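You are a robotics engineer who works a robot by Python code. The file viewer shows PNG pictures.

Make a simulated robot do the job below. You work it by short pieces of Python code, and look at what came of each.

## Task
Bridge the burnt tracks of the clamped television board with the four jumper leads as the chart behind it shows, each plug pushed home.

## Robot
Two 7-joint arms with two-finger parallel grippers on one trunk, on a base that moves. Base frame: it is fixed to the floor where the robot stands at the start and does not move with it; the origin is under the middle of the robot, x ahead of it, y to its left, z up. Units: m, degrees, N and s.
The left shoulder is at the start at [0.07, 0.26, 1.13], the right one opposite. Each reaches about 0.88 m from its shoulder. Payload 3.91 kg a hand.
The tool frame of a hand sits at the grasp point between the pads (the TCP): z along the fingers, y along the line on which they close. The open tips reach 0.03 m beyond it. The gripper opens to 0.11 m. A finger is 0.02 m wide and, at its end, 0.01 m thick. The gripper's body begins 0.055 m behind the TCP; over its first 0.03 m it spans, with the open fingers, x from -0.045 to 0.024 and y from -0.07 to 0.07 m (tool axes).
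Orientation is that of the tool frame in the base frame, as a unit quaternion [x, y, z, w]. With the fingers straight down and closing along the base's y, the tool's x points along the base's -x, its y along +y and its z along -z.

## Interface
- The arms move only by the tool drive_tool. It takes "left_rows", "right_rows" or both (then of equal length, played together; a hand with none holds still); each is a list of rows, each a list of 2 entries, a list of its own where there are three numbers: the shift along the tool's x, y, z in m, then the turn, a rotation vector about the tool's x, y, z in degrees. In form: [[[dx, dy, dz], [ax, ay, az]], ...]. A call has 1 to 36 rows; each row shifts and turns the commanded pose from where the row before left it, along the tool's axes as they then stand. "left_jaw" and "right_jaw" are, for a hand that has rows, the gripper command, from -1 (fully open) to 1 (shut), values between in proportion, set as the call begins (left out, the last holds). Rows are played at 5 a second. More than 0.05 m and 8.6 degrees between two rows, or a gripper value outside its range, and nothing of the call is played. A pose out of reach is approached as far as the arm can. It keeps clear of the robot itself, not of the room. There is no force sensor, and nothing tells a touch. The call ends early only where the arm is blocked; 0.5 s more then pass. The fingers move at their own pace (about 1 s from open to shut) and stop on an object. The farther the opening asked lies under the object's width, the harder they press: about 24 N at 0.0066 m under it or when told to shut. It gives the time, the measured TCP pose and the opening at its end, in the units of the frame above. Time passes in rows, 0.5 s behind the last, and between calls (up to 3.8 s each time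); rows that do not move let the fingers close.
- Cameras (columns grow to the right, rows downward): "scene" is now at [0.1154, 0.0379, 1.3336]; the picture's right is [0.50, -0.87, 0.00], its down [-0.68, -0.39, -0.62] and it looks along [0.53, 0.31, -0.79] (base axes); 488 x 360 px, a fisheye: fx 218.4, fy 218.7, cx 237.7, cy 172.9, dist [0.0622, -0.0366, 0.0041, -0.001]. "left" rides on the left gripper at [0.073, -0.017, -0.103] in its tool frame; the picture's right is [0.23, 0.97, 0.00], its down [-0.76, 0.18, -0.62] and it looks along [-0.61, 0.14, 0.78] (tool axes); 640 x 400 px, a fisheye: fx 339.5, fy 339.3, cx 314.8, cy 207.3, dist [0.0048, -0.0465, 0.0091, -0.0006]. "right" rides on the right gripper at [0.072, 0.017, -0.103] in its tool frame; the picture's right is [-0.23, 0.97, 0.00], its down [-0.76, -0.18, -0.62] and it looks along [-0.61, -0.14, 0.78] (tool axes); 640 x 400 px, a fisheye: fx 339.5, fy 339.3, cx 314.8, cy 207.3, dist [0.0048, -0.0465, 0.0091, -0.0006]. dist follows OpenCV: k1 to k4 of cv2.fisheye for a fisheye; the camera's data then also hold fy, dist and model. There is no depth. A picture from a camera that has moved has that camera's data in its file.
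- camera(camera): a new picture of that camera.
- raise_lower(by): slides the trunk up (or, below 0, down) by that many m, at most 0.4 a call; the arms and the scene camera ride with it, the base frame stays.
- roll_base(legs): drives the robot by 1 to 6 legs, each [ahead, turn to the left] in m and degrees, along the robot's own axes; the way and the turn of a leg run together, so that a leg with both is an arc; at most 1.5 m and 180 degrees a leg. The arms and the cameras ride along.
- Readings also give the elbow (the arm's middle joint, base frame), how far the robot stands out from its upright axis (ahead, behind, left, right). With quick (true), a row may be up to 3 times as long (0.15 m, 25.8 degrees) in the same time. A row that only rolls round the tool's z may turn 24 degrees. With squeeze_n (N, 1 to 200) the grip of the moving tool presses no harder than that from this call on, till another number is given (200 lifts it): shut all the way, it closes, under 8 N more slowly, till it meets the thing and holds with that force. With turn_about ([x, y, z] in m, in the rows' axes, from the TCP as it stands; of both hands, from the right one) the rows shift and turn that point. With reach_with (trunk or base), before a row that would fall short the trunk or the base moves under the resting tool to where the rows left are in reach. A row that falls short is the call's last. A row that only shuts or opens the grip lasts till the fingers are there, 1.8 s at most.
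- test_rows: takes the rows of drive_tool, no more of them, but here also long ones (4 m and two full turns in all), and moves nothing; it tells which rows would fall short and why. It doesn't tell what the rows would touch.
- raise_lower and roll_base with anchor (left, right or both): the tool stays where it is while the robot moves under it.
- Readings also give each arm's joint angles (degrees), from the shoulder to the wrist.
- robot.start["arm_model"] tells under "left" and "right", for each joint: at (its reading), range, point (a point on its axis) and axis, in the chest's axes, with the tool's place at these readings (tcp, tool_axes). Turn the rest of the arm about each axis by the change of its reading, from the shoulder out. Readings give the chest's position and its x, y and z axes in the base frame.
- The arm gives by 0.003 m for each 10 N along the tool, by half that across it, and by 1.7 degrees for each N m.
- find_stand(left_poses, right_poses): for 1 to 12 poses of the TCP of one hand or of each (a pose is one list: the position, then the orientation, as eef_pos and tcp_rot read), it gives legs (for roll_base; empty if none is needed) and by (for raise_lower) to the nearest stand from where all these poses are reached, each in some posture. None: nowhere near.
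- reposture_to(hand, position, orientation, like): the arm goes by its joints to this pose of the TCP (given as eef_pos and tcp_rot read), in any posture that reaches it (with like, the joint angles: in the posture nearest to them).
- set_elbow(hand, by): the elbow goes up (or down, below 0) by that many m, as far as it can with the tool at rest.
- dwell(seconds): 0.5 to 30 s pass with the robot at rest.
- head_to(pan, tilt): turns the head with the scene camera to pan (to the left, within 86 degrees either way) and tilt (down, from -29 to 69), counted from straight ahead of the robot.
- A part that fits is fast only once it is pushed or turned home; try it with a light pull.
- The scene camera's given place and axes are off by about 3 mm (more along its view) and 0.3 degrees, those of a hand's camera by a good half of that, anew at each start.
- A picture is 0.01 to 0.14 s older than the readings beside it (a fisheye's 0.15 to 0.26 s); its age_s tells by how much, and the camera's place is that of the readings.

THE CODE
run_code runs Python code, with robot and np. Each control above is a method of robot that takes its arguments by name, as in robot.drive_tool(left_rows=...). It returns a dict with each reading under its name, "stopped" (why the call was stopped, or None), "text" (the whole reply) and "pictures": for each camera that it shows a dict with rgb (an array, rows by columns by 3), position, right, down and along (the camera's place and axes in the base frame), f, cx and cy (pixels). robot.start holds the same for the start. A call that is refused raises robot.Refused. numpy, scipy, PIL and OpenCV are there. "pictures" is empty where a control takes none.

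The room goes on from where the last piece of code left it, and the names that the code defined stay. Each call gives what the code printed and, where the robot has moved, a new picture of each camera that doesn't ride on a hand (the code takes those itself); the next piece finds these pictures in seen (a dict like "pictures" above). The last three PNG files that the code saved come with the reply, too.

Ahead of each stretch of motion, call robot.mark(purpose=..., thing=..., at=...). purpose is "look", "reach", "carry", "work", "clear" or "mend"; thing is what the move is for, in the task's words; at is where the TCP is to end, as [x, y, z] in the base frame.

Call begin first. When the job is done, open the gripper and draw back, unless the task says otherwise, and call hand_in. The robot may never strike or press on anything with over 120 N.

Request:
begin()

```text
The code runs in /workdir/runs/start0.
clock: 0.0
left_eef_pos: [0.49, 0.3994, 1.1713]
left_tcp_rot: [0.0, 1.0, -0.001, 0.001]
left_gripper_width: 0.11
left_joint angles: [-27.9, 146.7, 37.4, 89.4, -83.7, 47.6, 124.9]
left_elbow: [0.2464, 0.4506, 1.4046]
right_eef_pos: [0.4561, -0.0169, 1.1695]
right_tcp_rot: [0.0, 1.0, 0.0, 0.0]
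right_gripper_width: 0.1096
right_joint angles: [150.8, -2.0, -124.0, 92.2, -49.3, 59.3, -172.3]
right_elbow: [0.2678, -0.2229, 1.4501]
trunk travel left (down, up): [-0.64, 0.3]
robot x, y, heading: [0.0044, 0.0023, -0.0]
stands out: [0.543, 0.284, 0.536, 0.326]
chest position: [-0.0001, -0.0005, 1.1292]
chest axes: [[1.0, 0.0, -0.0002], [0.0, 1.0, -0.0002], [0.0002, 0.0002, 1.0]]
head pan, tilt: [30.0, 51.8]
at 0 s; pictures: scene
```

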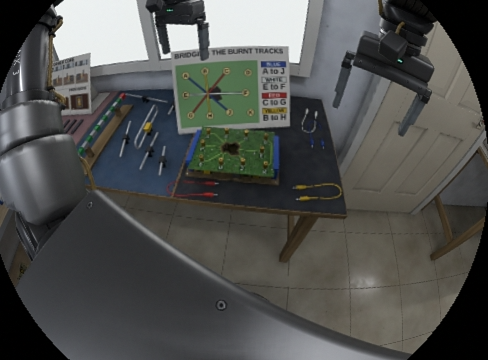

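```python
import numpy as np, cv2
from PIL import Image
print(robot.start.keys())
print(robot.start['text'])
print(robot.start['arm_model'])
P={}
for c in ['scene','left','right']:
    r=robot.camera(camera=c)
    p=r['pictures'][c]
    P[c]=p
    print(c,{k:v for k,v in p.items() if k!='rgb'})
Image.fromarray(P['scene']['rgb']).resize((1464,1080),Image.LANCZOS).save('s.png')
Image.fromarray(P['left']['rgb']).resize((1280,800),Image.LANCZOS).save('l.png')
Image.fromarray(P['right']['rgb']).resize((1280,800),Image.LANCZOS).save('r.png')
```

```text
dict_keys(['stopped', 'text', 'clock', 'left_eef_pos', 'left_tcp_rot', 'left_gripper_width', 'left_joint angles', 'left_elbow', 'right_eef_pos', 'right_tcp_rot', 'right_gripper_width', 'right_joint angles', 'right_elbow', 'trunk travel left (down, up)', 'robot x, y, heading', 'stands out', 'chest position', 'chest axes', 'head pan, tilt', 'pictures', 'arm_model'])
clock: 0.0
left_eef_pos: [0.49, 0.3994, 1.1713]
left_tcp_rot: [0.0, 1.0, -0.001, 0.001]
left_gripper_width: 0.11
left_joint angles: [-27.9, 146.7, 37.4, 89.4, -83.7, 47.6, 124.9]
left_elbow: [0.2464, 0.4506, 1.4046]
right_eef_pos: [0.4561, -0.0169, 1.1695]
right_tcp_rot: [0.0, 1.0, 0.0, 0.0]
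right_gripper_width: 0.1096
right_joint angles: [150.8, -2.0, -124.0, 92.2, -49.3, 59.3, -172.3]
right_elbow: [0.2678, -0.2229, 1.4501]
trunk travel left (down, up): [-0.64, 0.3]
robot x, y, heading: [0.0044, 0.0023, -0.0]
stands out: [0.543, 0.284, 0.536, 0.326]
chest position: [-0.0001, -0.0005, 1.1292]
chest axes: [[1.0, 0.0, -0.0002], [0.0, 1.0, -0.0002], [0.0002, 0.0002, 1.0]]
head pan, tilt: [30.0, 51.8]
{'left': {'at': [-27.94, 146.68, 37.41, 89.45, -83.65, 47.6, 124.93], 'range': [[-66.0, 170.0], [-23.0, 147.0], [-147.0, 147.0], [2.0, 144.0], [-84.0, 84.0], [-115.0, 115.0], [-172.0, 172.0]], 'point': [[0.0698, 0.1876, 0.0001], [0.0698, 0.26, 0.0001], [0.1143, 0.3223, 0.0839], [0.2445, 0.4521, 0.2771], [0.4564, 0.3527, 0.2837], [0.4894, 0.3995, 0.2315], [0.4897, 0.3994, 0.1765]], 'axis': [[0.0, -1.0, -0.0002], [0.8835, 0.0001, -0.4684], [-0.3914, -0.5492, -0.7383], [0.3323, 0.6638, -0.67], [-0.3831, -0.5541, -0.739], [-0.8198, 0.5726, -0.0043], [-0.0041, 0.0018, 1.0]], 'slides': [False, False, False, False, False, False, False], 'tcp': [0.4902, 0.3992, 0.0415], 'tool_axes': [[-1.0, 0.0001, -0.0041], [0.0001, 1.0, -0.0018], [0.0041, -0.0018, -1.0]]}, 'right': {'at': [150.79, -2.04, -124.01, 92.25, -49.3, 59.3, -172.33], 'range': [[-66.0, 170.0], [-23.0, 147.0], [-147.0, 147.0], [2.0, 144.0], [-84.0, 84.0], [-115.0, 115.0], [-172.0, 172.0]], 'point': [[0.0698, -0.188, 0.0001], [0.0698, -0.2603, 0.0], [0.1252, -0.2563, 0.0991], [0.269, -0.2212, 0.3209], [0.3901, -0.0273, 0.2704], [0.4562, -0.0184, 0.2308], [0.4562, -0.0184, 0.1758]], 'axis': [[0.0, -1.0, -0.0002], [0.8729, 0.0001, -0.4878], [0.4875, 0.0355, 0.8724], [-0.7333, 0.559, 0.3871], [0.5057, 0.0679, 0.86], [-0.1336, 0.991, 0.0003], [0.0003, 0.0003, -1.0]], 'slides': [False, False, False, False, False, False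, False], 'tcp': [0.4563, -0.0183, 0.0408], 'tool_axes': [[-1.0, -0.0001, -0.0003], [-0.0001, 1.0, 0.0003], [0.0003, 0.0003, -1.0]]}}
scene {'position': array([0.1154, 0.0379, 1.3336]), 'right': array([ 5.004e-01, -8.658e-01,  1.000e-04]), 'down': array([-0.6808, -0.3935, -0.6177]), 'along': array([ 0.5349,  0.309 , -0.7864]), 'f': 218.4, 'cx': 237.7, 'cy': 172.9, 'fy': 218.7, 'dist': array([ 0.0622, -0.0366,  0.0041, -0.001 ]), 'model': 'fisheye', 'age_s': 0.249}
left {'position': array([0.417 , 0.3831, 1.2748]), 'right': array([-0.2276,  0.9738, -0.0011]), 'down': array([0.7593, 0.1781, 0.6259]), 'along': array([ 0.6097,  0.1417, -0.7799]), 'f': 339.5, 'cx': 314.8, 'cy': 207.3, 'fy': 339.3, 'dist': array([ 0.0048, -0.0465,  0.0091, -0.0006]), 'model': 'fisheye', 'age_s': 0.253}
right {'position': array([ 3.8370e-01, -9.0000e-04,  1.2725e+00]), 'right': array([0.2269, 0.9739, 0.0014]), 'down': array([ 0.7617, -0.1784,  0.6229]), 'along': array([ 0.6069, -0.1402, -0.7824]), 'f': 339.5, 'cx': 314.8, 'cy': 207.3, 'fy': 339.3, 'dist': array([ 0.0048, -0.0465,  0.0091, -0.0006]), 'model': 'fisheye', 'age_s': 0.255}
at 0 s; pictures: s.png, l.png, r.png
```

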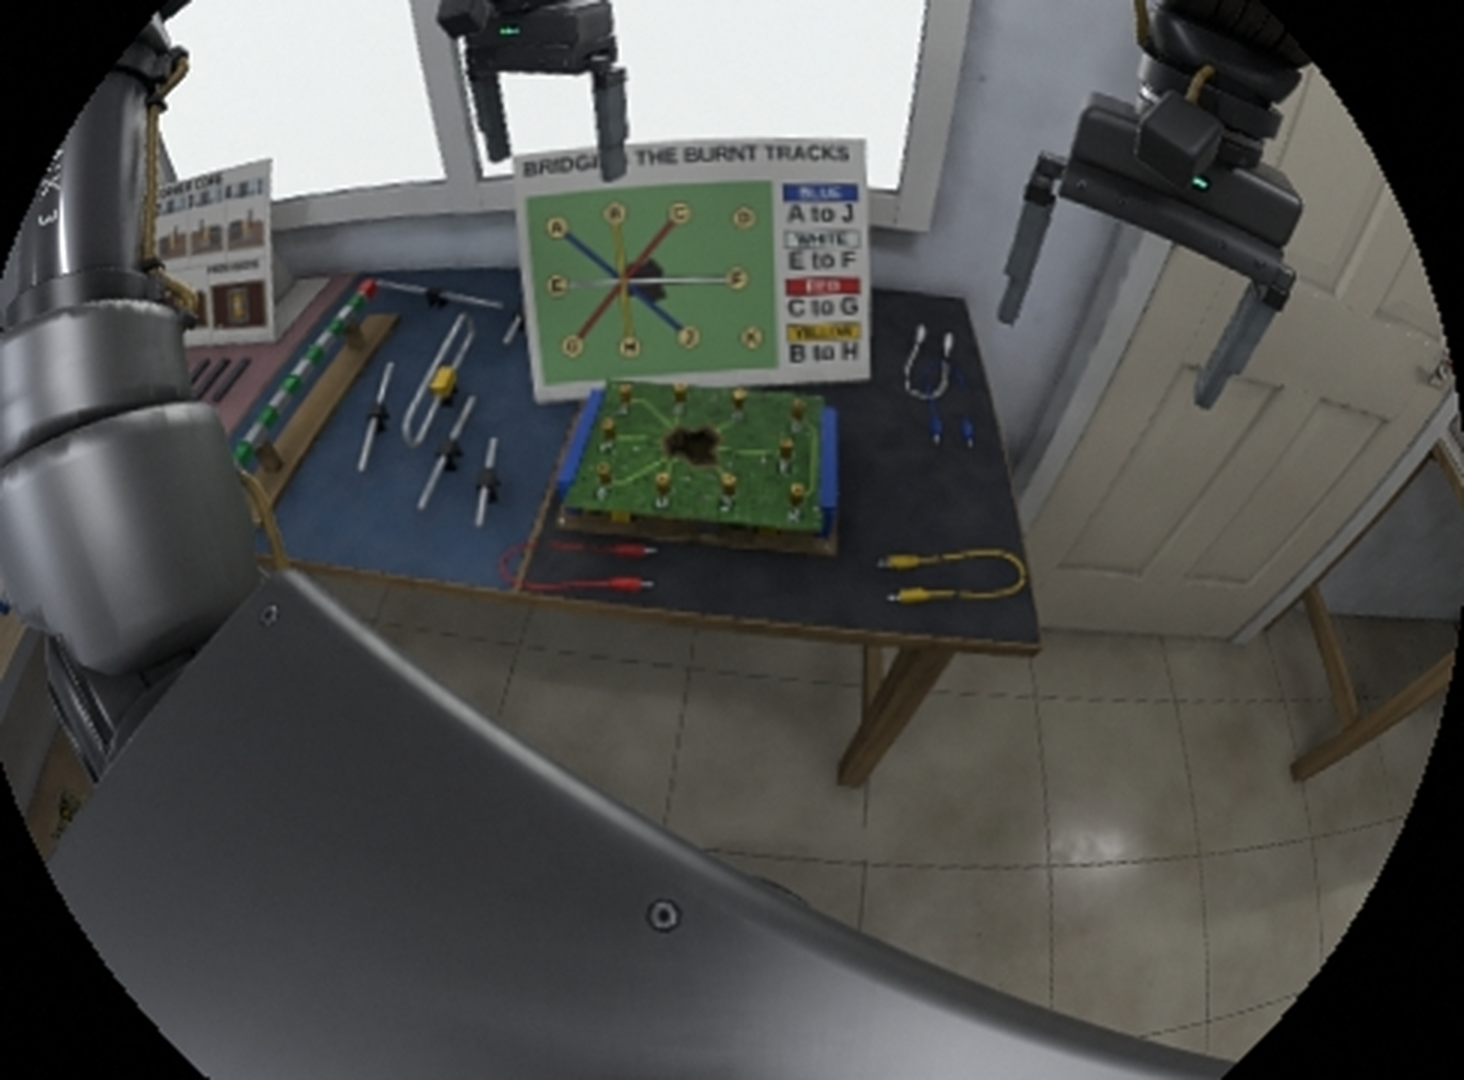

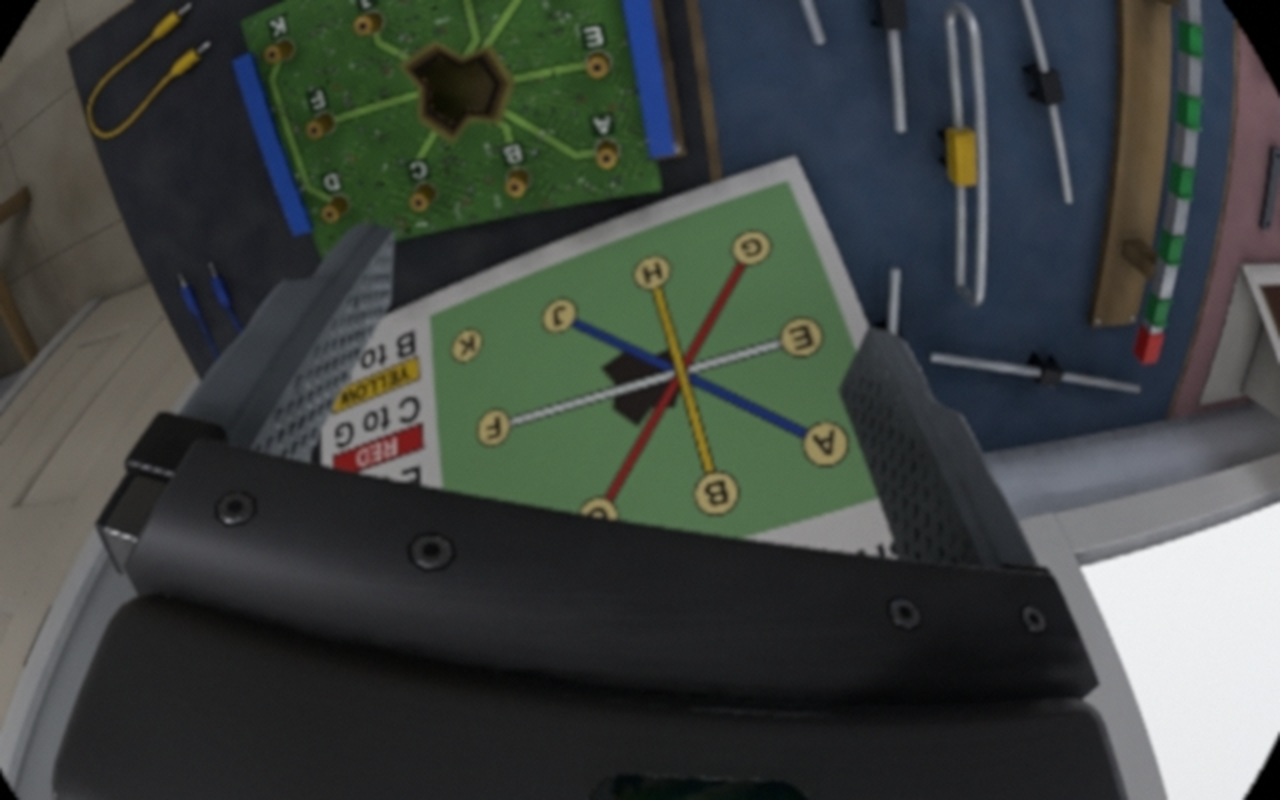

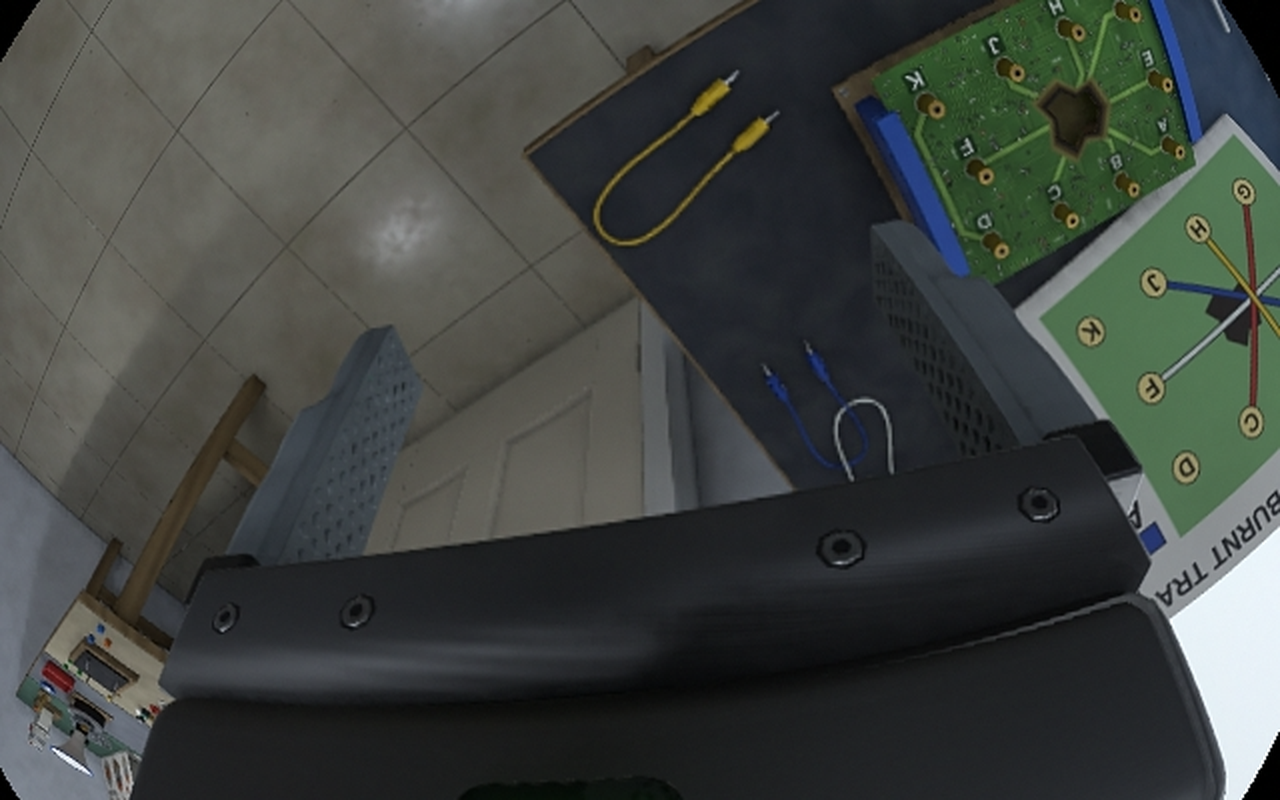

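```python
from scipy.spatial.transform import Rotation as Rot
from scipy.optimize import least_squares
def Kd(p): return np.array([[p['f'],0,p['cx']],[0,p.get('fy',p['f']),p['cy']],[0,0,1.]]), np.array(p['dist'],float)
def Rc(p):
    M=np.array([p['right'],p['down'],p['along']]).T
    u,s,vt=np.linalg.svd(M); return u@vt
def proj(p,X):
    X=np.atleast_2d(np.array(X,float)); c=(X-p['position'])@Rc(p)
    r=np.hypot(c[:,0],c[:,1]); th=np.arctan2(r,c[:,2]); k=p['dist']
    td=th*(1+k[0]*th**2+k[1]*th**4+k[2]*th**6+k[3]*th**8)
    s=td/np.maximum(r,1e-12)
    return np.stack([p['cx']+p['f']*s*c[:,0],p['cy']+p['fy']*s*c[:,1]],1)
def ray(p,uv):
    uv=np.atleast_2d(np.array(uv,float))
    x=(uv[:,0]-p['cx'])/p['f']; y=(uv[:,1]-p['cy'])/p['fy']; td=np.hypot(x,y); k=p['dist']; th=td.copy()
    for i in range(20):
        f=th*(1+k[0]*th**2+k[1]*th**4+k[2]*th**6+k[3]*th**8)-td
        df=1+3*k[0]*th**2+5*k[1]*th**4+7*k[2]*th**6+9*k[3]*th**8
        th=th-f/df
    s=np.sin(th)/np.maximum(td,1e-12)
    return np.stack([x*s,y*s,np.cos(th)],1)@Rc(p).T
def onz(p,uv,z):
    d=ray(p,uv); t=(z-p['position'][2])/d[:,2]; return p['position']+d*t[:,None]
def tri(obs):
    A=np.zeros((3,3)); b=np.zeros(3)
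    for p,uv in obs:
        d=ray(p,uv)[0]; M=np.eye(3)-np.outer(d,d); A+=M; b+=M@p['position']
    X=np.linalg.solve(A,b)
    f=lambda X: np.concatenate([proj(p,X)[0]-np.array(uv) for p,uv in obs])
    r=least_squares(f,X); return r.x, r.fun.round(1)
def crop(p,box,s,name,grid=True,marks=None,gamma=1.0):
    x0,y0,x1,y1=box
    img=p['rgb']
    if gamma!=1: img=(255*(img/255.)**gamma).astype(np.uint8)
    # output pixel (i,j) <-> source x0+(i+.5)/s-.5
    M=np.array([[s,0,(-x0+.5)*s-.5],[0,s,(-y0+.5)*s-.5]],float)
    im=cv2.warpAffine(np.ascontiguousarray(img),M,(int((x1-x0)*s),int((y1-y0)*s)),flags=cv2.INTER_CUBIC)
    f=lambda u,v:(int(round((u-x0+.5)*s-.5)),int(round((v-y0+.5)*s-.5)))
    if grid:
        st=10 if s>=5 else 20
        for u in range((x0//st+1)*st,x1,st):
            a=f(u,y0)[0]; cv2.line(im,(a,0),(a,8),(255,255,0),1); cv2.putText(im,str(u),(a-12,20),0,0.38,(255,255,0),1)
        for v in range((y0//st+1)*st,y1,st):
            a=f(x0,v)[1]; cv2.line(im,(0,a),(8,a),(255,255,0),1); cv2.putText(im,str(v),(10,a+4),0,0.38,(255,255,0),1)
    if marks is not None:
        for m in np.atleast_2d(marks):
            cv2.drawMarker(im,f(m[0],m[1]),(255,0,255),cv2.MARKER_CROSS,9,1)
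    if name: Image.fromarray(im).save(name)
    return im
crop(P['scene'],(155,90,355,220),7,'s.png',gamma=.75)
crop(P['left'],(20,0,360,190),4,'l.png',gamma=.75)
crop(P['right'],(280,0,620,250),4,'r.png',gamma=.75)
```

```text
at 0 s; pictures: s.png, l.png, r.png
```

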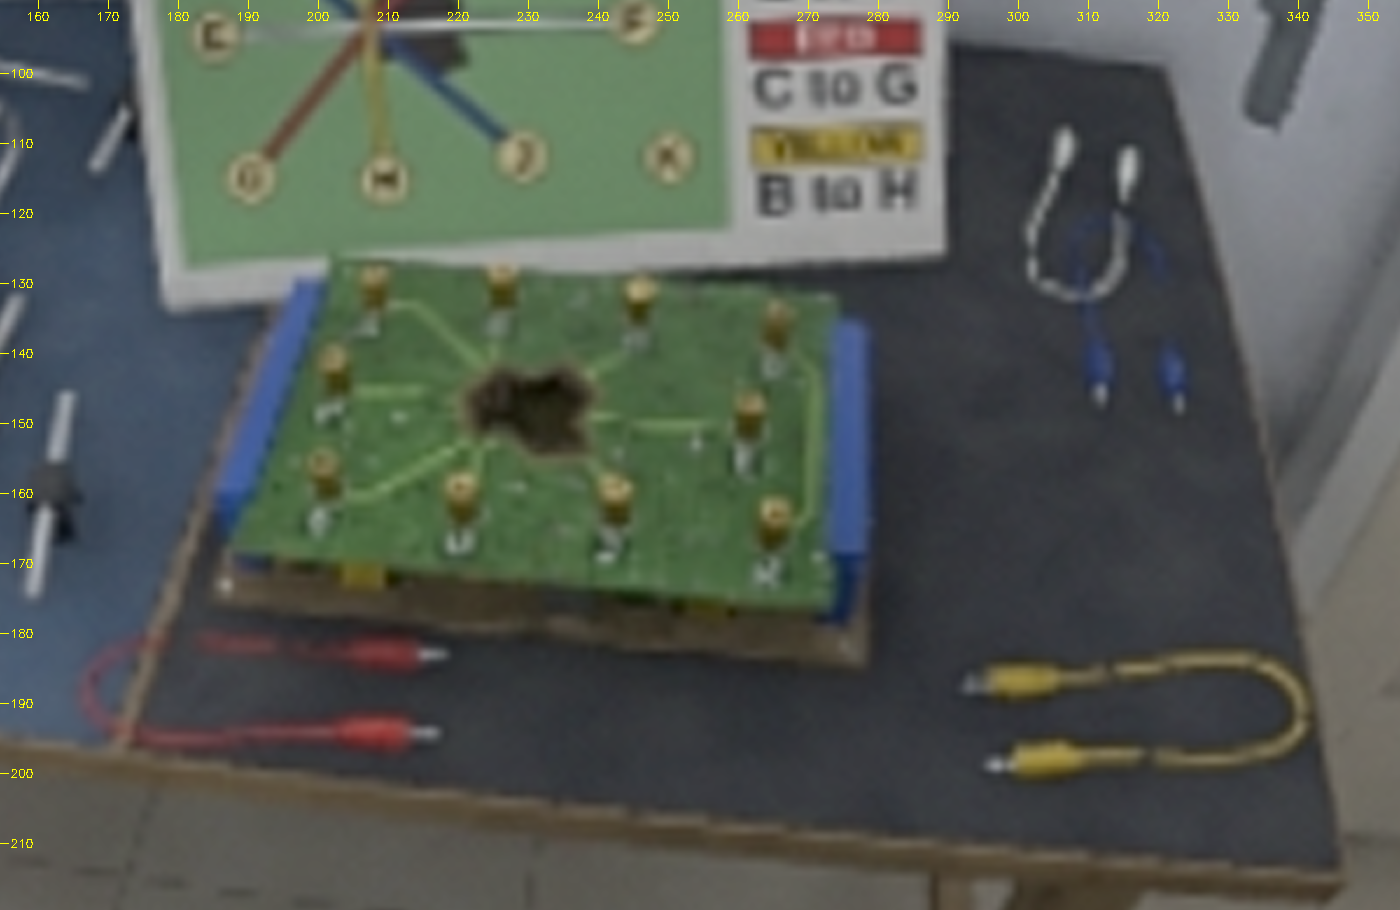

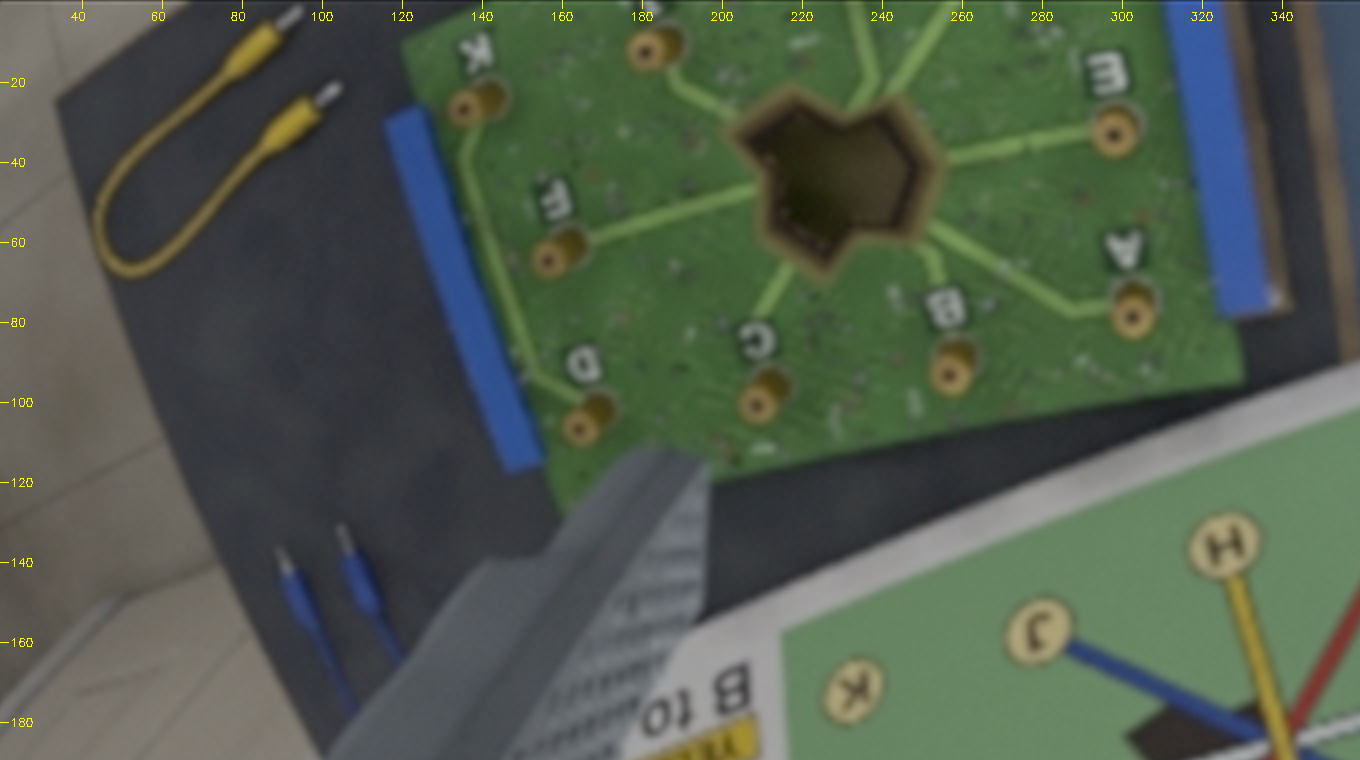

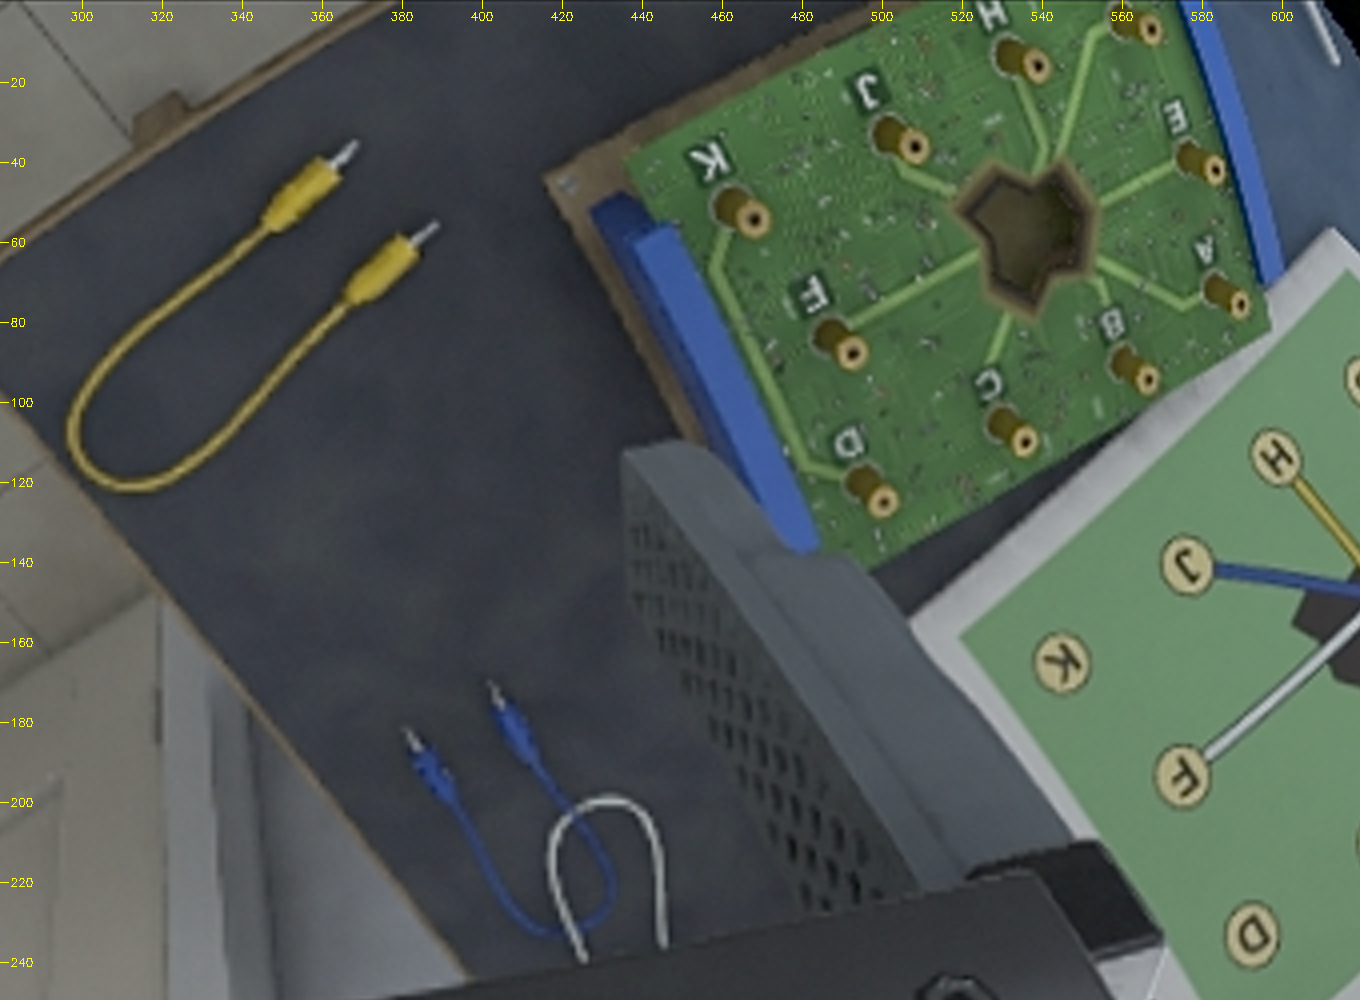

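```python
def px(box,s,i,j): return (box[0]+(i+.5)/s-.5, box[1]+(j+.5)/s-.5)
S=lambda i,j:(P['scene'],px((155,90),7,i,j)); L=lambda i,j:(P['left'],px((20,0),4,i,j)); R=lambda i,j:(P['right'],px((280,0),4,i,j))
obs={'A':[S(375,277),L(1133,315),R(1240,303)],'B':[S(503,277),L(950,374),R(1148,379)],'C':[S(640,291),L(757,405),R(1024,441)],
'D':[S(777,313),L(580,427),R(883,502)],'E':[S(335,359),L(1114,133),R(1215,169)],'F':[S(750,406),L(548,260),R(852,353)],
'G':[S(323,464),R(1151,29)],'H':[S(461,487),R(1037,66)],'J':[S(616,490),L(646,51),R(914,146)],'K':[S(774,512),L(464,109),R(754,219)]}
sock={}
for k,o in obs.items():
    X,e=tri(o); sock[k]=X; print(k,X.round(4),e)
oth={'y1tip':[S(986,765),L(300,11),R(357,144)],'y2tip':[S(963,686),L(340,87),R(437,225)],
'y1b':[S(1045,759),L(253,50),R(303,194)],'y2b':[S(1022,681),L(290,124),R(383,270)],
'b1tip':[S(1180,410),L(281,550),R(407,731)],'b2tip':[S(1102,404),L(342,526),R(491,683)],
'tablecorner':[S(1343,873),L(56,102)],
'chartBR':[S(945,254),R(908,622)],'chartBL':[S(165,311),R(1333,228)],
'boardcornerK':[S(832,612),L(402,42),R(624,160)],'boardcornerA':[S(332,258),L(1244,382),R(1270,327)],
'chartK':[S(668,157),L(853,690),R(1061,662)],'chartH':[S(384,180),L(1225,546),R(1276,457)]}
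for k,o in oth.items():
    X,e=tri(o); print(k,X.round(4),e)
```

```text
A [0.5415 0.3967 0.8676] [-0.2  0.  -0.   0.  -0.  -0. ]
B [0.5724 0.3445 0.8676] [ 0.  -0.3  0.   0.  -0.1 -0.1]
C [0.5942 0.2827 0.8672] [ 0.2  0.2  0.  -0.   0.1  0. ]
D [0.6118 0.2198 0.8674] [ 0.6  0.5  0.   0.2  0.3 -0.2]
E [0.4859 0.3788 0.868 ] [-0.1  0.2 -0.1  0.1  0.1 -0. ]
F [0.5528 0.2055 0.8673] [ 0.5  0.1  0.1  0.   0.2 -0.1]
G [0.4331 0.3461 0.8673] [0.  0.1 0.  0. ]
H [0.4513 0.2887 0.8662] [0.2 0.2 0.1 0. ]
J [0.4804 0.2328 0.8672] [-0.   0.3 -0.1  0.1  0.1 -0. ]
K [0.5024 0.1704 0.8676] [ 0.4  0.4  0.  -0.1  0.3  0.1]
y1tip [0.4747 0.054  0.8038] [-0.1  0.6 -0.2  0.2  0.2 -0. ]
y2tip [0.5083 0.077  0.8027] [ 0.1  0.5 -0.2  0.6  0.2 -0.4]
y1b [0.489  0.0322 0.8062] [ 0.2  0.4 -0.1 -0.1  0.3  0.2]
y2b [0.5215 0.0547 0.8062] [ 0.2  0.3 -0.  -0.1  0.2  0.1]
b1tip [0.7209 0.0374 0.8035] [-0.1  0.9 -0.3  0.3  0.3  0. ]
b2tip [0.7036 0.0752 0.8041] [ 0.   0.6 -0.2  0.3  0.2 -0.1]
tablecorner [ 0.5045 -0.1025  0.7978] [-0.3  0.3 -0.2  0.2]
chartBR [0.5864 0.1651 0.9768] [-5.4 -8.7 -4.1 -1.6]
chartBL [0.5267 0.5331 0.8019] [-0.2 -0.4 -0.2 -0.1]
boardcornerK [0.4824 0.1334 0.8497] [ 0.4 -0.   0.1  0.2  0.1 -0.3]
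boardcornerA [0.5612 0.4379 0.8481] [ 0.2  0.1  0.2 -0.5 -0.   0.6]
chartK [0.7063 0.325  0.8566] [0.6 0.4 0.1 0.  0.3 0. ]
chartH [0.6194 0.4457 0.8547] [ 0.4  0.1  0.1 -0.1  0.1  0.1]
at 0 s; pictures: none, as the robot has not moved
```

```python
def ortho(p,z,xr,yr,res,name=None,gamma=.7,step=.05):
    xs=np.arange(xr[1],xr[0],-res); ys=np.arange(yr[1],yr[0],-res)
    XX,YY=np.meshgrid(xs,ys,indexing='ij')
    uv=proj(p,np.stack([XX.ravel(),YY.ravel(),np.full(XX.size,z)],1)).reshape(XX.shape+(2,)).astype(np.float32)
    img=(255*(p['rgb']/255.)**gamma).astype(np.uint8)
    im=cv2.remap(img,uv[...,0],uv[...,1],cv2.INTER_CUBIC)
    for x in np.arange(np.ceil(xr[0]/step)*step,xr[1],step):
        i=int(round((xr[1]-x)/res)); cv2.putText(im,'%.2f'%x,(2,i+4),0,.4,(255,255,0),1)
        for y in np.arange(np.ceil(yr[0]/step)*step,yr[1],step):
            j=int(round((yr[1]-y)/res)); cv2.drawMarker(im,(j,i),(0,255,255),cv2.MARKER_CROSS,5,1)
    for y in np.arange(np.ceil(yr[0]/step)*step,yr[1],step):
        j=int(round((yr[1]-y)/res)); cv2.putText(im,'%.2f'%y,(j-14,12),0,.4,(255,255,0),1)
    if name: Image.fromarray(im).save(name)
    return im
ortho(P['scene'],.804,(.2,1.15),(-.2,.9),.001,'s.png')
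ortho(P['right'],.804,(.4,.95),(-.15,.35),.0005,'r.png')
crop(P['right'],(370,160,470,250),10,'l.png',gamma=.7)
S3=lambda i,j:(P['scene'],px((0,0),3,i,j))
for k,(i,j) in {'chTL':(514,155),'chTR':(864,139),'chBR':(870,378),'chBL':(535,402)}.items():
    p,uv=S3(i,j); d=ray(p,uv)[0]
    n=np.array([.812*.91,.584*.91,-.415]); t=(np.array([0.6194,0.4457,0.8547])-p['position'])@n/(d@n); print(k,(p['position']+t*d).round(3))
for k,o in {'cA':[S3(556,228),(P['left'],(825/2,443/2))],'cB':[S3(615,214),(P['left'],(716/2,493/2))],'cF':[S3(736,279),(P['left'],(493/2,428/2)),(P['right'],(1151/2,388/2))],'cD':[S3(743,217),(P['right'],(1185/2,467/2))],'cG':[S3(572,346),(P['left'],(750/2,247/2))]}.items(): print(k,*tri(o))
```

```text
chTL [0.633 0.598 1.073]
chTR [0.868 0.271 1.074]
chBR [0.776 0.188 0.804]
chBL [0.527 0.533 0.802]
cA [0.63848434 0.55201125 0.98434453] [ 0.6 -0.3  0.2 -0.1]
cB [0.68246642 0.49738108 0.99401447] [ 0.4 -0.3  0.1 -0.1]
cF [0.72726106 0.35859894 0.92002707] [ 0.7 -0.2  0.1 -0.1  0.1 -0.1]
cD [0.76947301 0.37561924 0.97771985] [0.1 0.5 0.2 0.2]
cG [0.58135771 0.50371359 0.86214918] [ 0.3 -0.1  0.1 -0.1]
at 0 s; pictures: s.png, r.png, l.png
```

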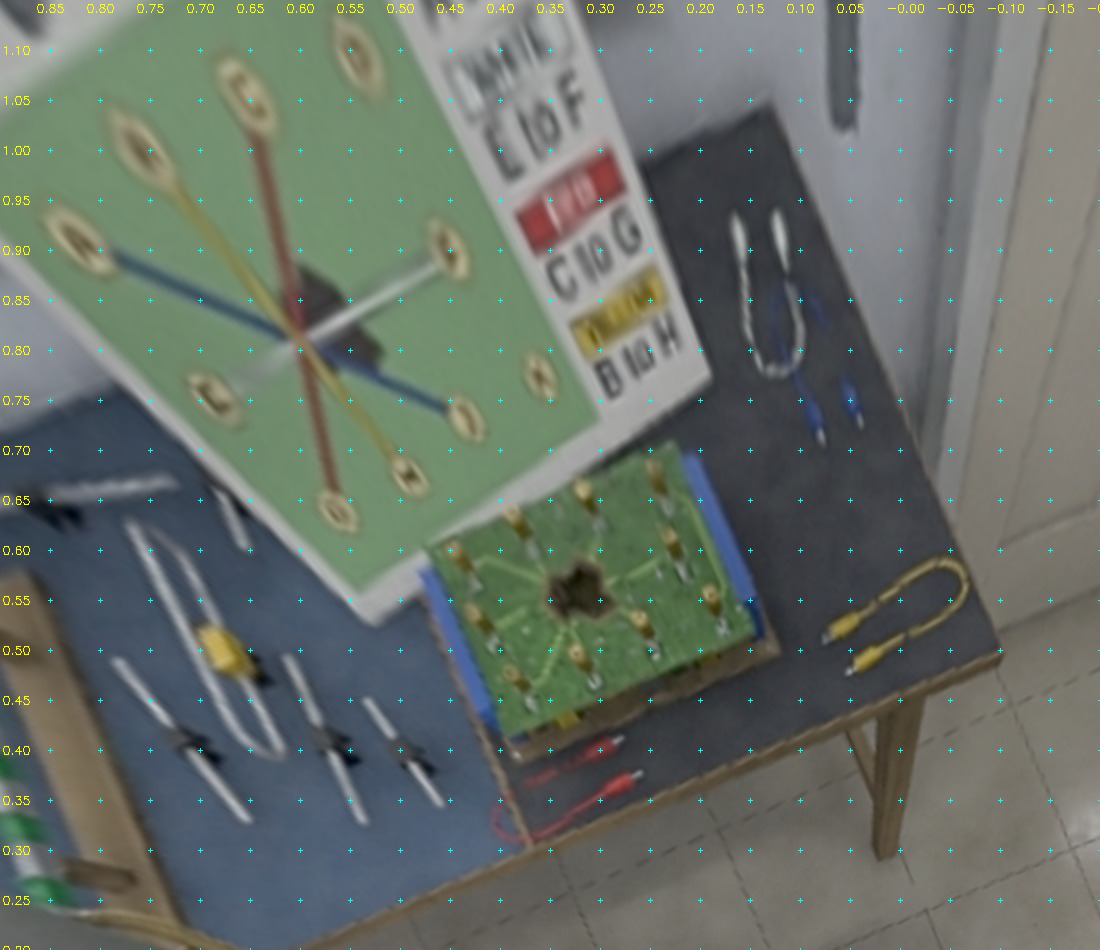

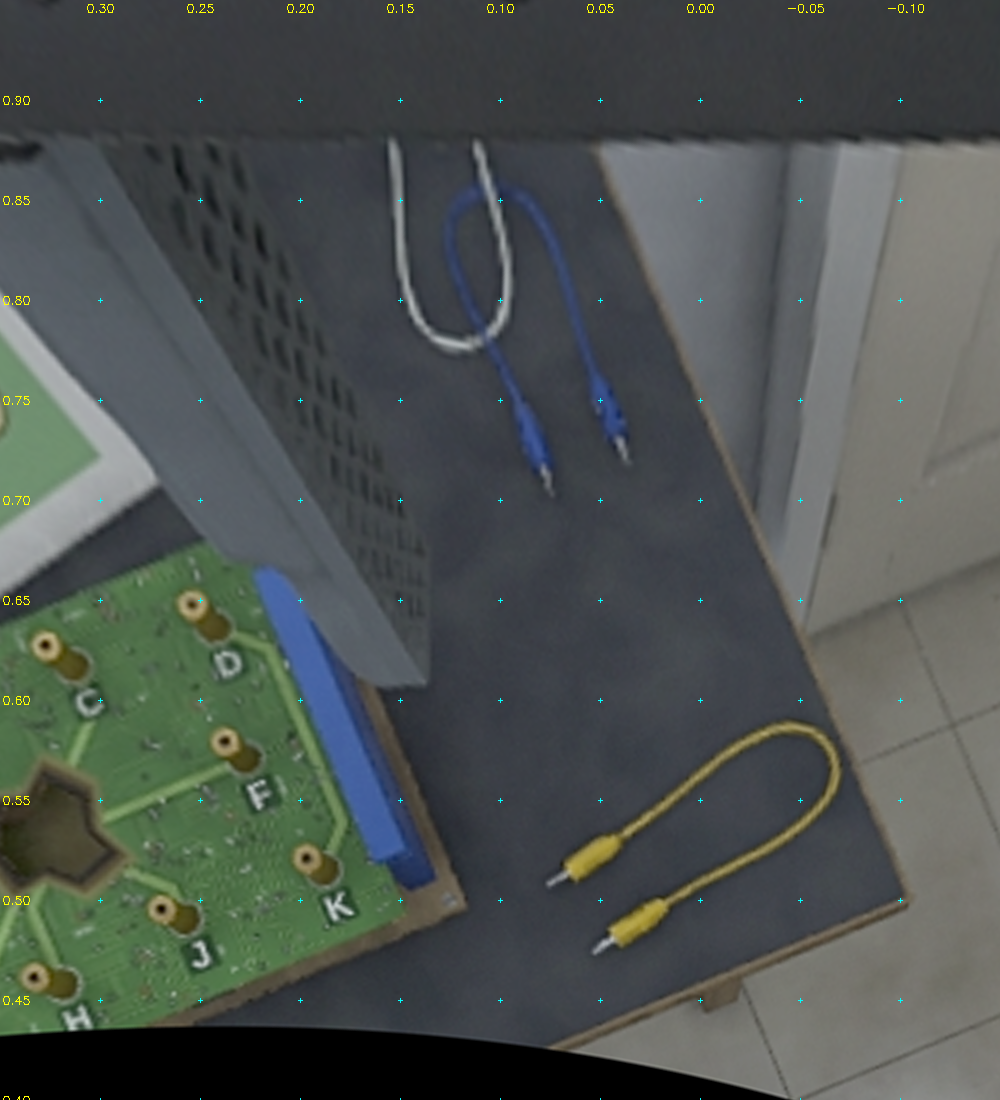

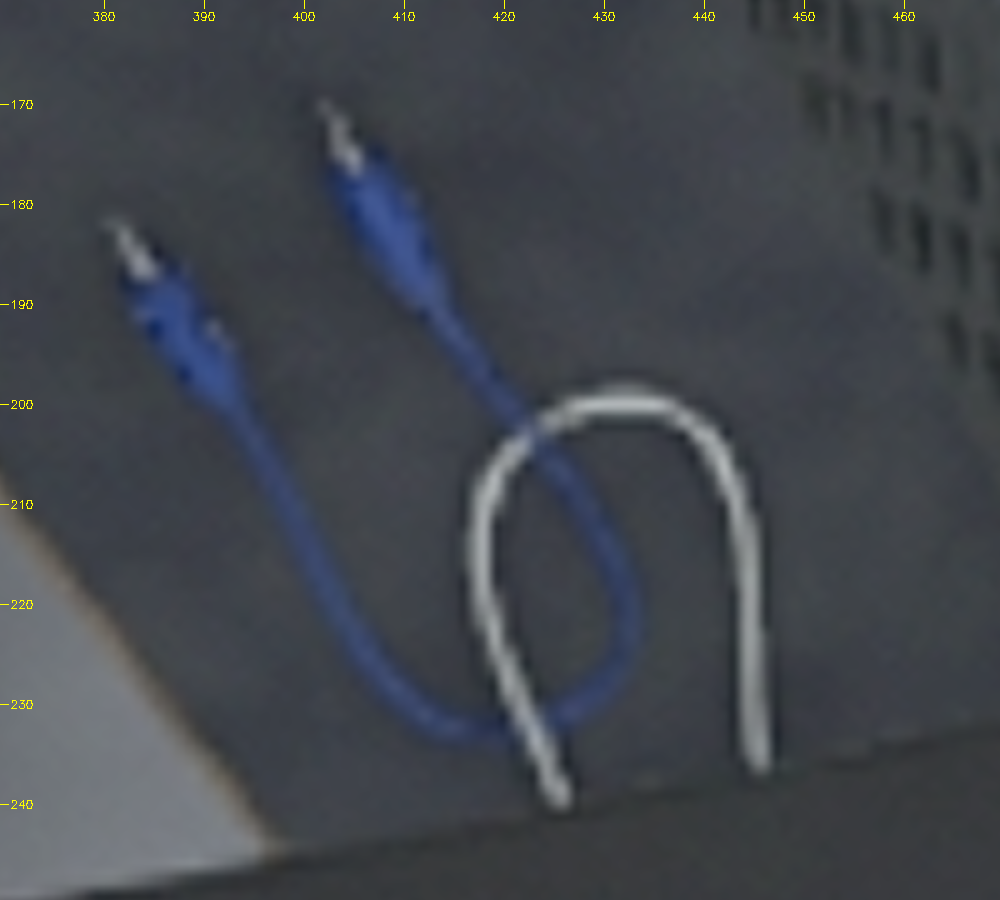

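```python
import time, os
print(os.cpu_count())
try:
    import numba; print('numba',numba.__version__)
except Exception as e: print(e)
AM=robot.start['arm_model']
def skew(a): return np.array([[0,-a[2],a[1]],[a[2],0,-a[0]],[-a[1],a[0],0]])
ARM={}
for h in ['left','right']:
    m=AM[h]; ax=np.array(m['axis']); ax/=np.linalg.norm(ax,axis=1)[:,None]
    T=np.array(m['tool_axes']).T; u,s,vt=np.linalg.svd(T)
    ARM[h]=dict(q0=np.radians(m['at']),lo=np.radians(np.array(m['range'])[:,0]),hi=np.radians(np.array(m['range'])[:,1]),p=np.array(m['point']),a=ax,K=np.array([skew(a) for a in ax]),tcp=np.array(m['tcp']),R=u@vt)
def fk(h,q):
    A=ARM[h]; q=np.atleast_2d(q); n=len(q); d=q-A['q0']
    R=np.tile(np.eye(3),(n,1,1)); t=np.zeros((n,3)); ps=np.zeros((n,7,3)); axs=np.zeros((n,7,3))
    for i in range(7):
        ps[:,i]=R@A['p'][i]+t; axs[:,i]=R@A['a'][i]
        K=A['K'][i]; Ri=np.eye(3)+np.sin(d[:,i])[:,None,None]*K+(1-np.cos(d[:,i]))[:,None,None]*(K@K)
        R=R@Ri; t=ps[:,i]-R@A['p'][i]
    return R@A['tcp']+t, R@A['R'], ps, axs
def ik(h,pos,Rt,q,iters=60,center=0.0,marg=np.radians(1)):
    A=ARM[h]; q=np.array(np.atleast_2d(q),float); lo=A['lo']+marg; hi=A['hi']-marg; mid=(lo+hi)/2; half=(hi-lo)/2
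    W=np.array([1,1,1,.25,.25,.25])
    for it in range(iters):
        p,R,ps,axs=fk(h,q)
        e=np.concatenate([pos-p,Rot.from_matrix(Rt@R.transpose(0,2,1)).as_rotvec()],1)*W
        J=np.concatenate([np.cross(axs,p[:,None]-ps),axs],2).transpose(0,2,1)*W[None,:,None]
        free=np.ones_like(q)
        for k in range(2):
            Jf=J*free[:,None,:]
            Ji=Jf.transpose(0,2,1)@np.linalg.inv(Jf@Jf.transpose(0,2,1)+2e-4*np.eye(6))
            dq=(Ji@e[...,None])[...,0]
            if center and it<iters-6:
                g=np.exp(-(q-lo)/.2)-np.exp(-(hi-q)/.2); g=center*g/np.maximum(np.abs(g).max(1,keepdims=True),.05)*free
                dq+=g-(Ji@(Jf@g[...,None]))[...,0]
            free=np.where(((q<=lo+1e-6)&(dq<0))|((q>=hi-1e-6)&(dq>0)),0,free)
        dq/=np.maximum(1,np.abs(dq).max(1,keepdims=True)/.4)
        q=np.clip(q+dq,lo,hi)
    p,R,ps,axs=fk(h,q)
    err=np.linalg.norm(pos-p,axis=1)+.25*np.linalg.norm(Rot.from_matrix(Rt@R.transpose(0,2,1)).as_rotvec(),axis=1)
    return q,err
for h in ARM:
    p,R,ps,axs=fk(h,np.radians([0,0,0,0,0,0,0])); print(h,p.round(3),R.round(2),ps.round(3),axs.round(2),sep='\n')
ortho(P['scene'],0.0,(-.3,1.7),(-1.5,1.0),.002,'s.png',step=.2)
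ortho(P['right'],0.0,(-.3,1.7),(-1.5,1.0),.002,'r.png',step=.2)
```

```text
2
No module named 'numba'
left
[[ 0.07   0.26  -0.878]]
[[[-1.  0.  0.]
  [ 0.  1.  0.]
  [-0.  0. -1.]]]
[[[ 0.07   0.188  0.   ]
  [ 0.07   0.26   0.   ]
  [ 0.07   0.26  -0.113]
  [ 0.101  0.26  -0.378]
  [ 0.07   0.26  -0.61 ]
  [ 0.07   0.26  -0.688]
  [ 0.07   0.26  -0.743]]]
[[[ 0. -1. -0.]
  [ 1.  0.  0.]
  [-0. -0.  1.]
  [-0. -1. -0.]
  [ 1. -0.  0.]
  [-0. -1. -0.]
  [-0. -0.  1.]]]
right
[[ 0.07  -0.26  -0.878]]
[[[-1. -0.  0.]
  [-0.  1.  0.]
  [-0.  0. -1.]]]
[[[ 0.07  -0.188  0.   ]
  [ 0.07  -0.26   0.   ]
  [ 0.07  -0.26  -0.113]
  [ 0.101 -0.26  -0.378]
  [ 0.07  -0.26  -0.61 ]
  [ 0.07  -0.26  -0.688]
  [ 0.07  -0.26  -0.743]]]
[[[ 0. -1. -0.]
  [-1.  0. -0.]
  [ 0.  0. -1.]
  [ 0. -1. -0.]
  [-1. -0. -0.]
  [ 0. -1. -0.]
  [ 0.  0. -1.]]]
at 0 s; pictures: s.png, r.png
```

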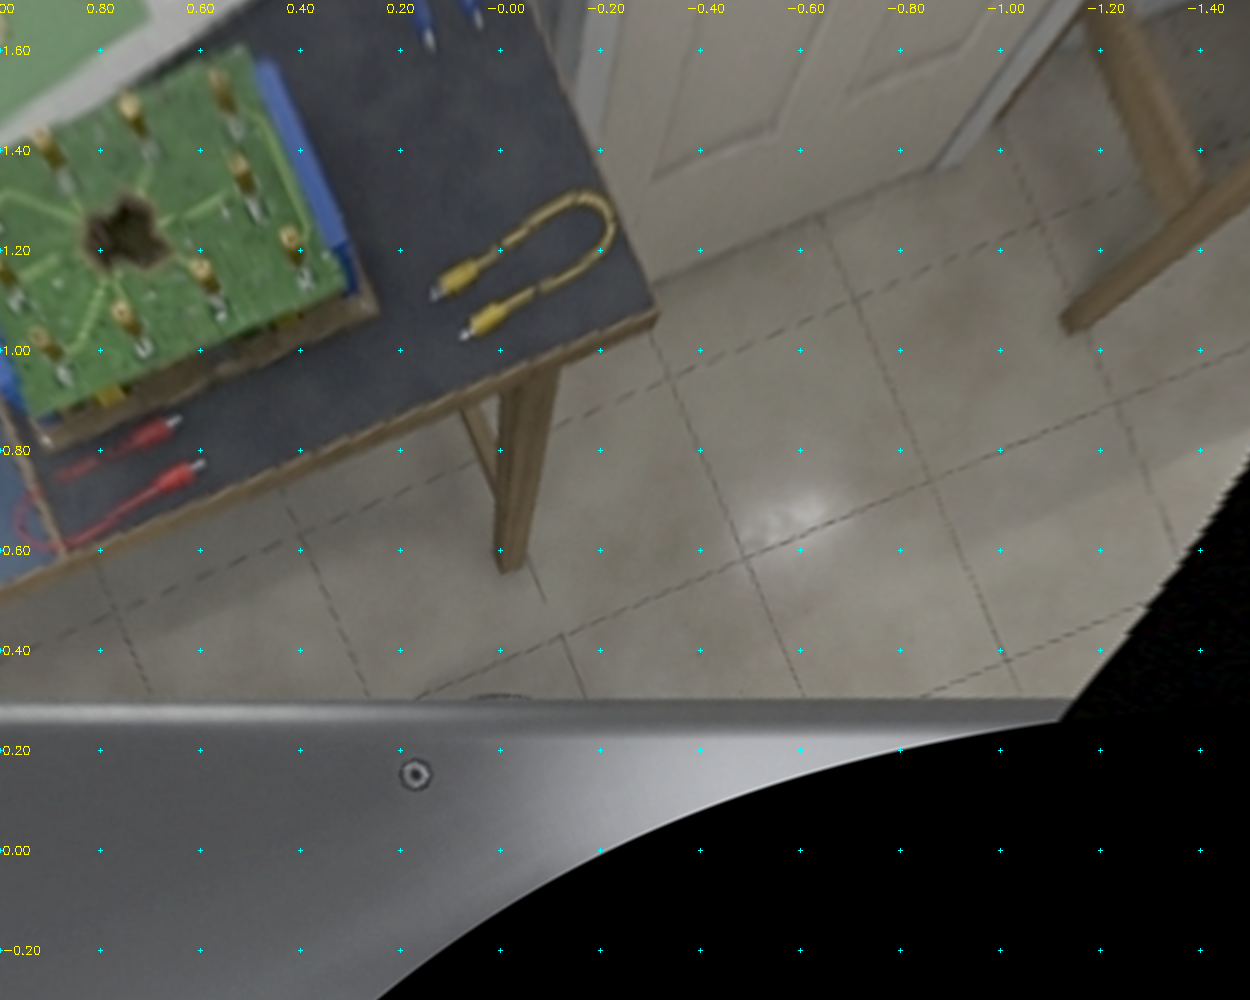

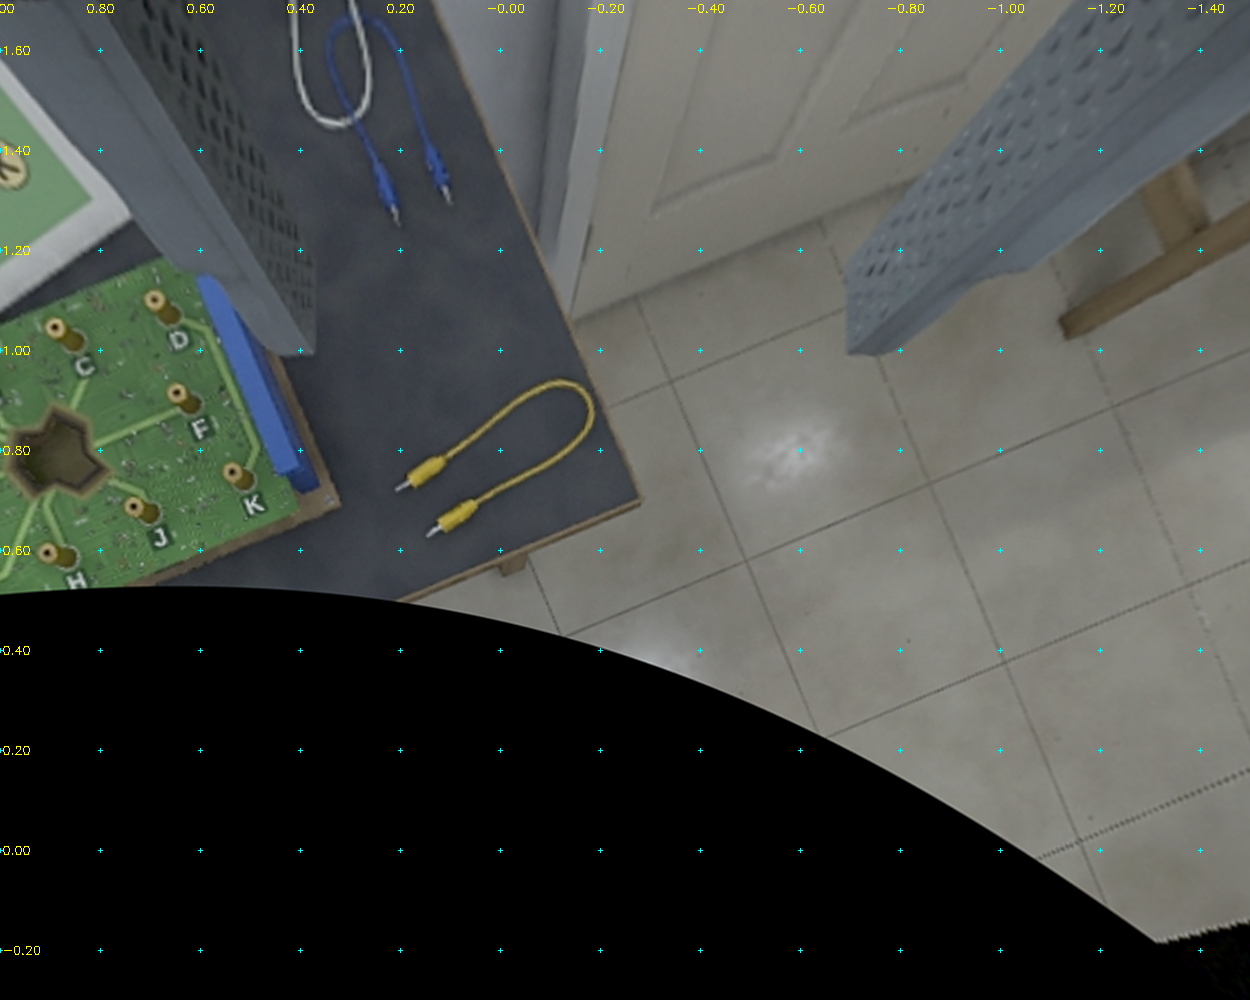

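```python
st=robot.start
def pose(r,h): return np.array(r[h+'_eef_pos'],float), Rot.from_quat(r[h+'_tcp_rot']).as_matrix()
def totool(p,pos,R):
    q=dict(p); q['position']=R.T@(p['position']-pos)
    for k in ['right','down','along']: q[k]=R.T@p[k]
    return q
def planeview(p,O,ex,ey,xr,yr,res,gamma=.6,step=.01):
    xs=np.arange(xr[0],xr[1],res); ys=np.arange(yr[0],yr[1],res)
    XX,YY=np.meshgrid(xs,ys)
    pts=np.array(O)+XX.ravel()[:,None]*np.array(ex)+YY.ravel()[:,None]*np.array(ey)
    uv=proj(p,pts).reshape(XX.shape+(2,)).astype(np.float32)
    img=(255*(p['rgb']/255.)**gamma).astype(np.uint8)
    im=cv2.remap(img,uv[...,0],uv[...,1],cv2.INTER_CUBIC)
    for x in np.arange(np.ceil(xr[0]/step-1e-6)*step,xr[1],step):
        j=int(round((x-xr[0])/res)); cv2.putText(im,'%d'%round(x*1000),(j-10,12),0,.4,(255,255,0),1)
        for y in np.arange(np.ceil(yr[0]/step-1e-6)*step,yr[1],step):
            i=int(round((y-yr[0])/res)); cv2.drawMarker(im,(j,i),(0,255,255),cv2.MARKER_CROSS,5,1)
    for y in np.arange(np.ceil(yr[0]/step-1e-6)*step,yr[1],step):
        i=int(round((y-yr[0])/res)); cv2.putText(im,'%d'%round(y*1000),(2,i+4),0,.4,(255,255,0),1)
    return im
ims=[]
for h in ['left','right']:
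    pt=totool(P[h],*pose(st,h)); print(h,pt['position'].round(4),pt['right'].round(4),pt['down'].round(4),pt['along'].round(4))
    for s in [-1,1]:
        ims.append(planeview(pt,[0,s*.055,0],[1,0,0],[0,0,1],(-.03,.03),(-.06,.05),.0002))
Image.fromarray(np.hstack(ims)).save('l.png')
crop(P['scene'],(320,0,450,145),8,'s.png',gamma=.55)
crop(P['scene'],(130,0,230,70),10,'r.png',gamma=.55)
```

```text
left [ 0.0728 -0.0165 -0.1036] [ 0.2276  0.9738 -0.0013] [-0.7606  0.1768 -0.6247] [-0.6081  0.1433  0.7808]
right [ 0.0724  0.016  -0.103 ] [-0.2269  0.9739 -0.0014] [-0.7617 -0.1784 -0.6229] [-0.6069 -0.1402  0.7824]
at 0 s; pictures: l.png, s.png, r.png
```

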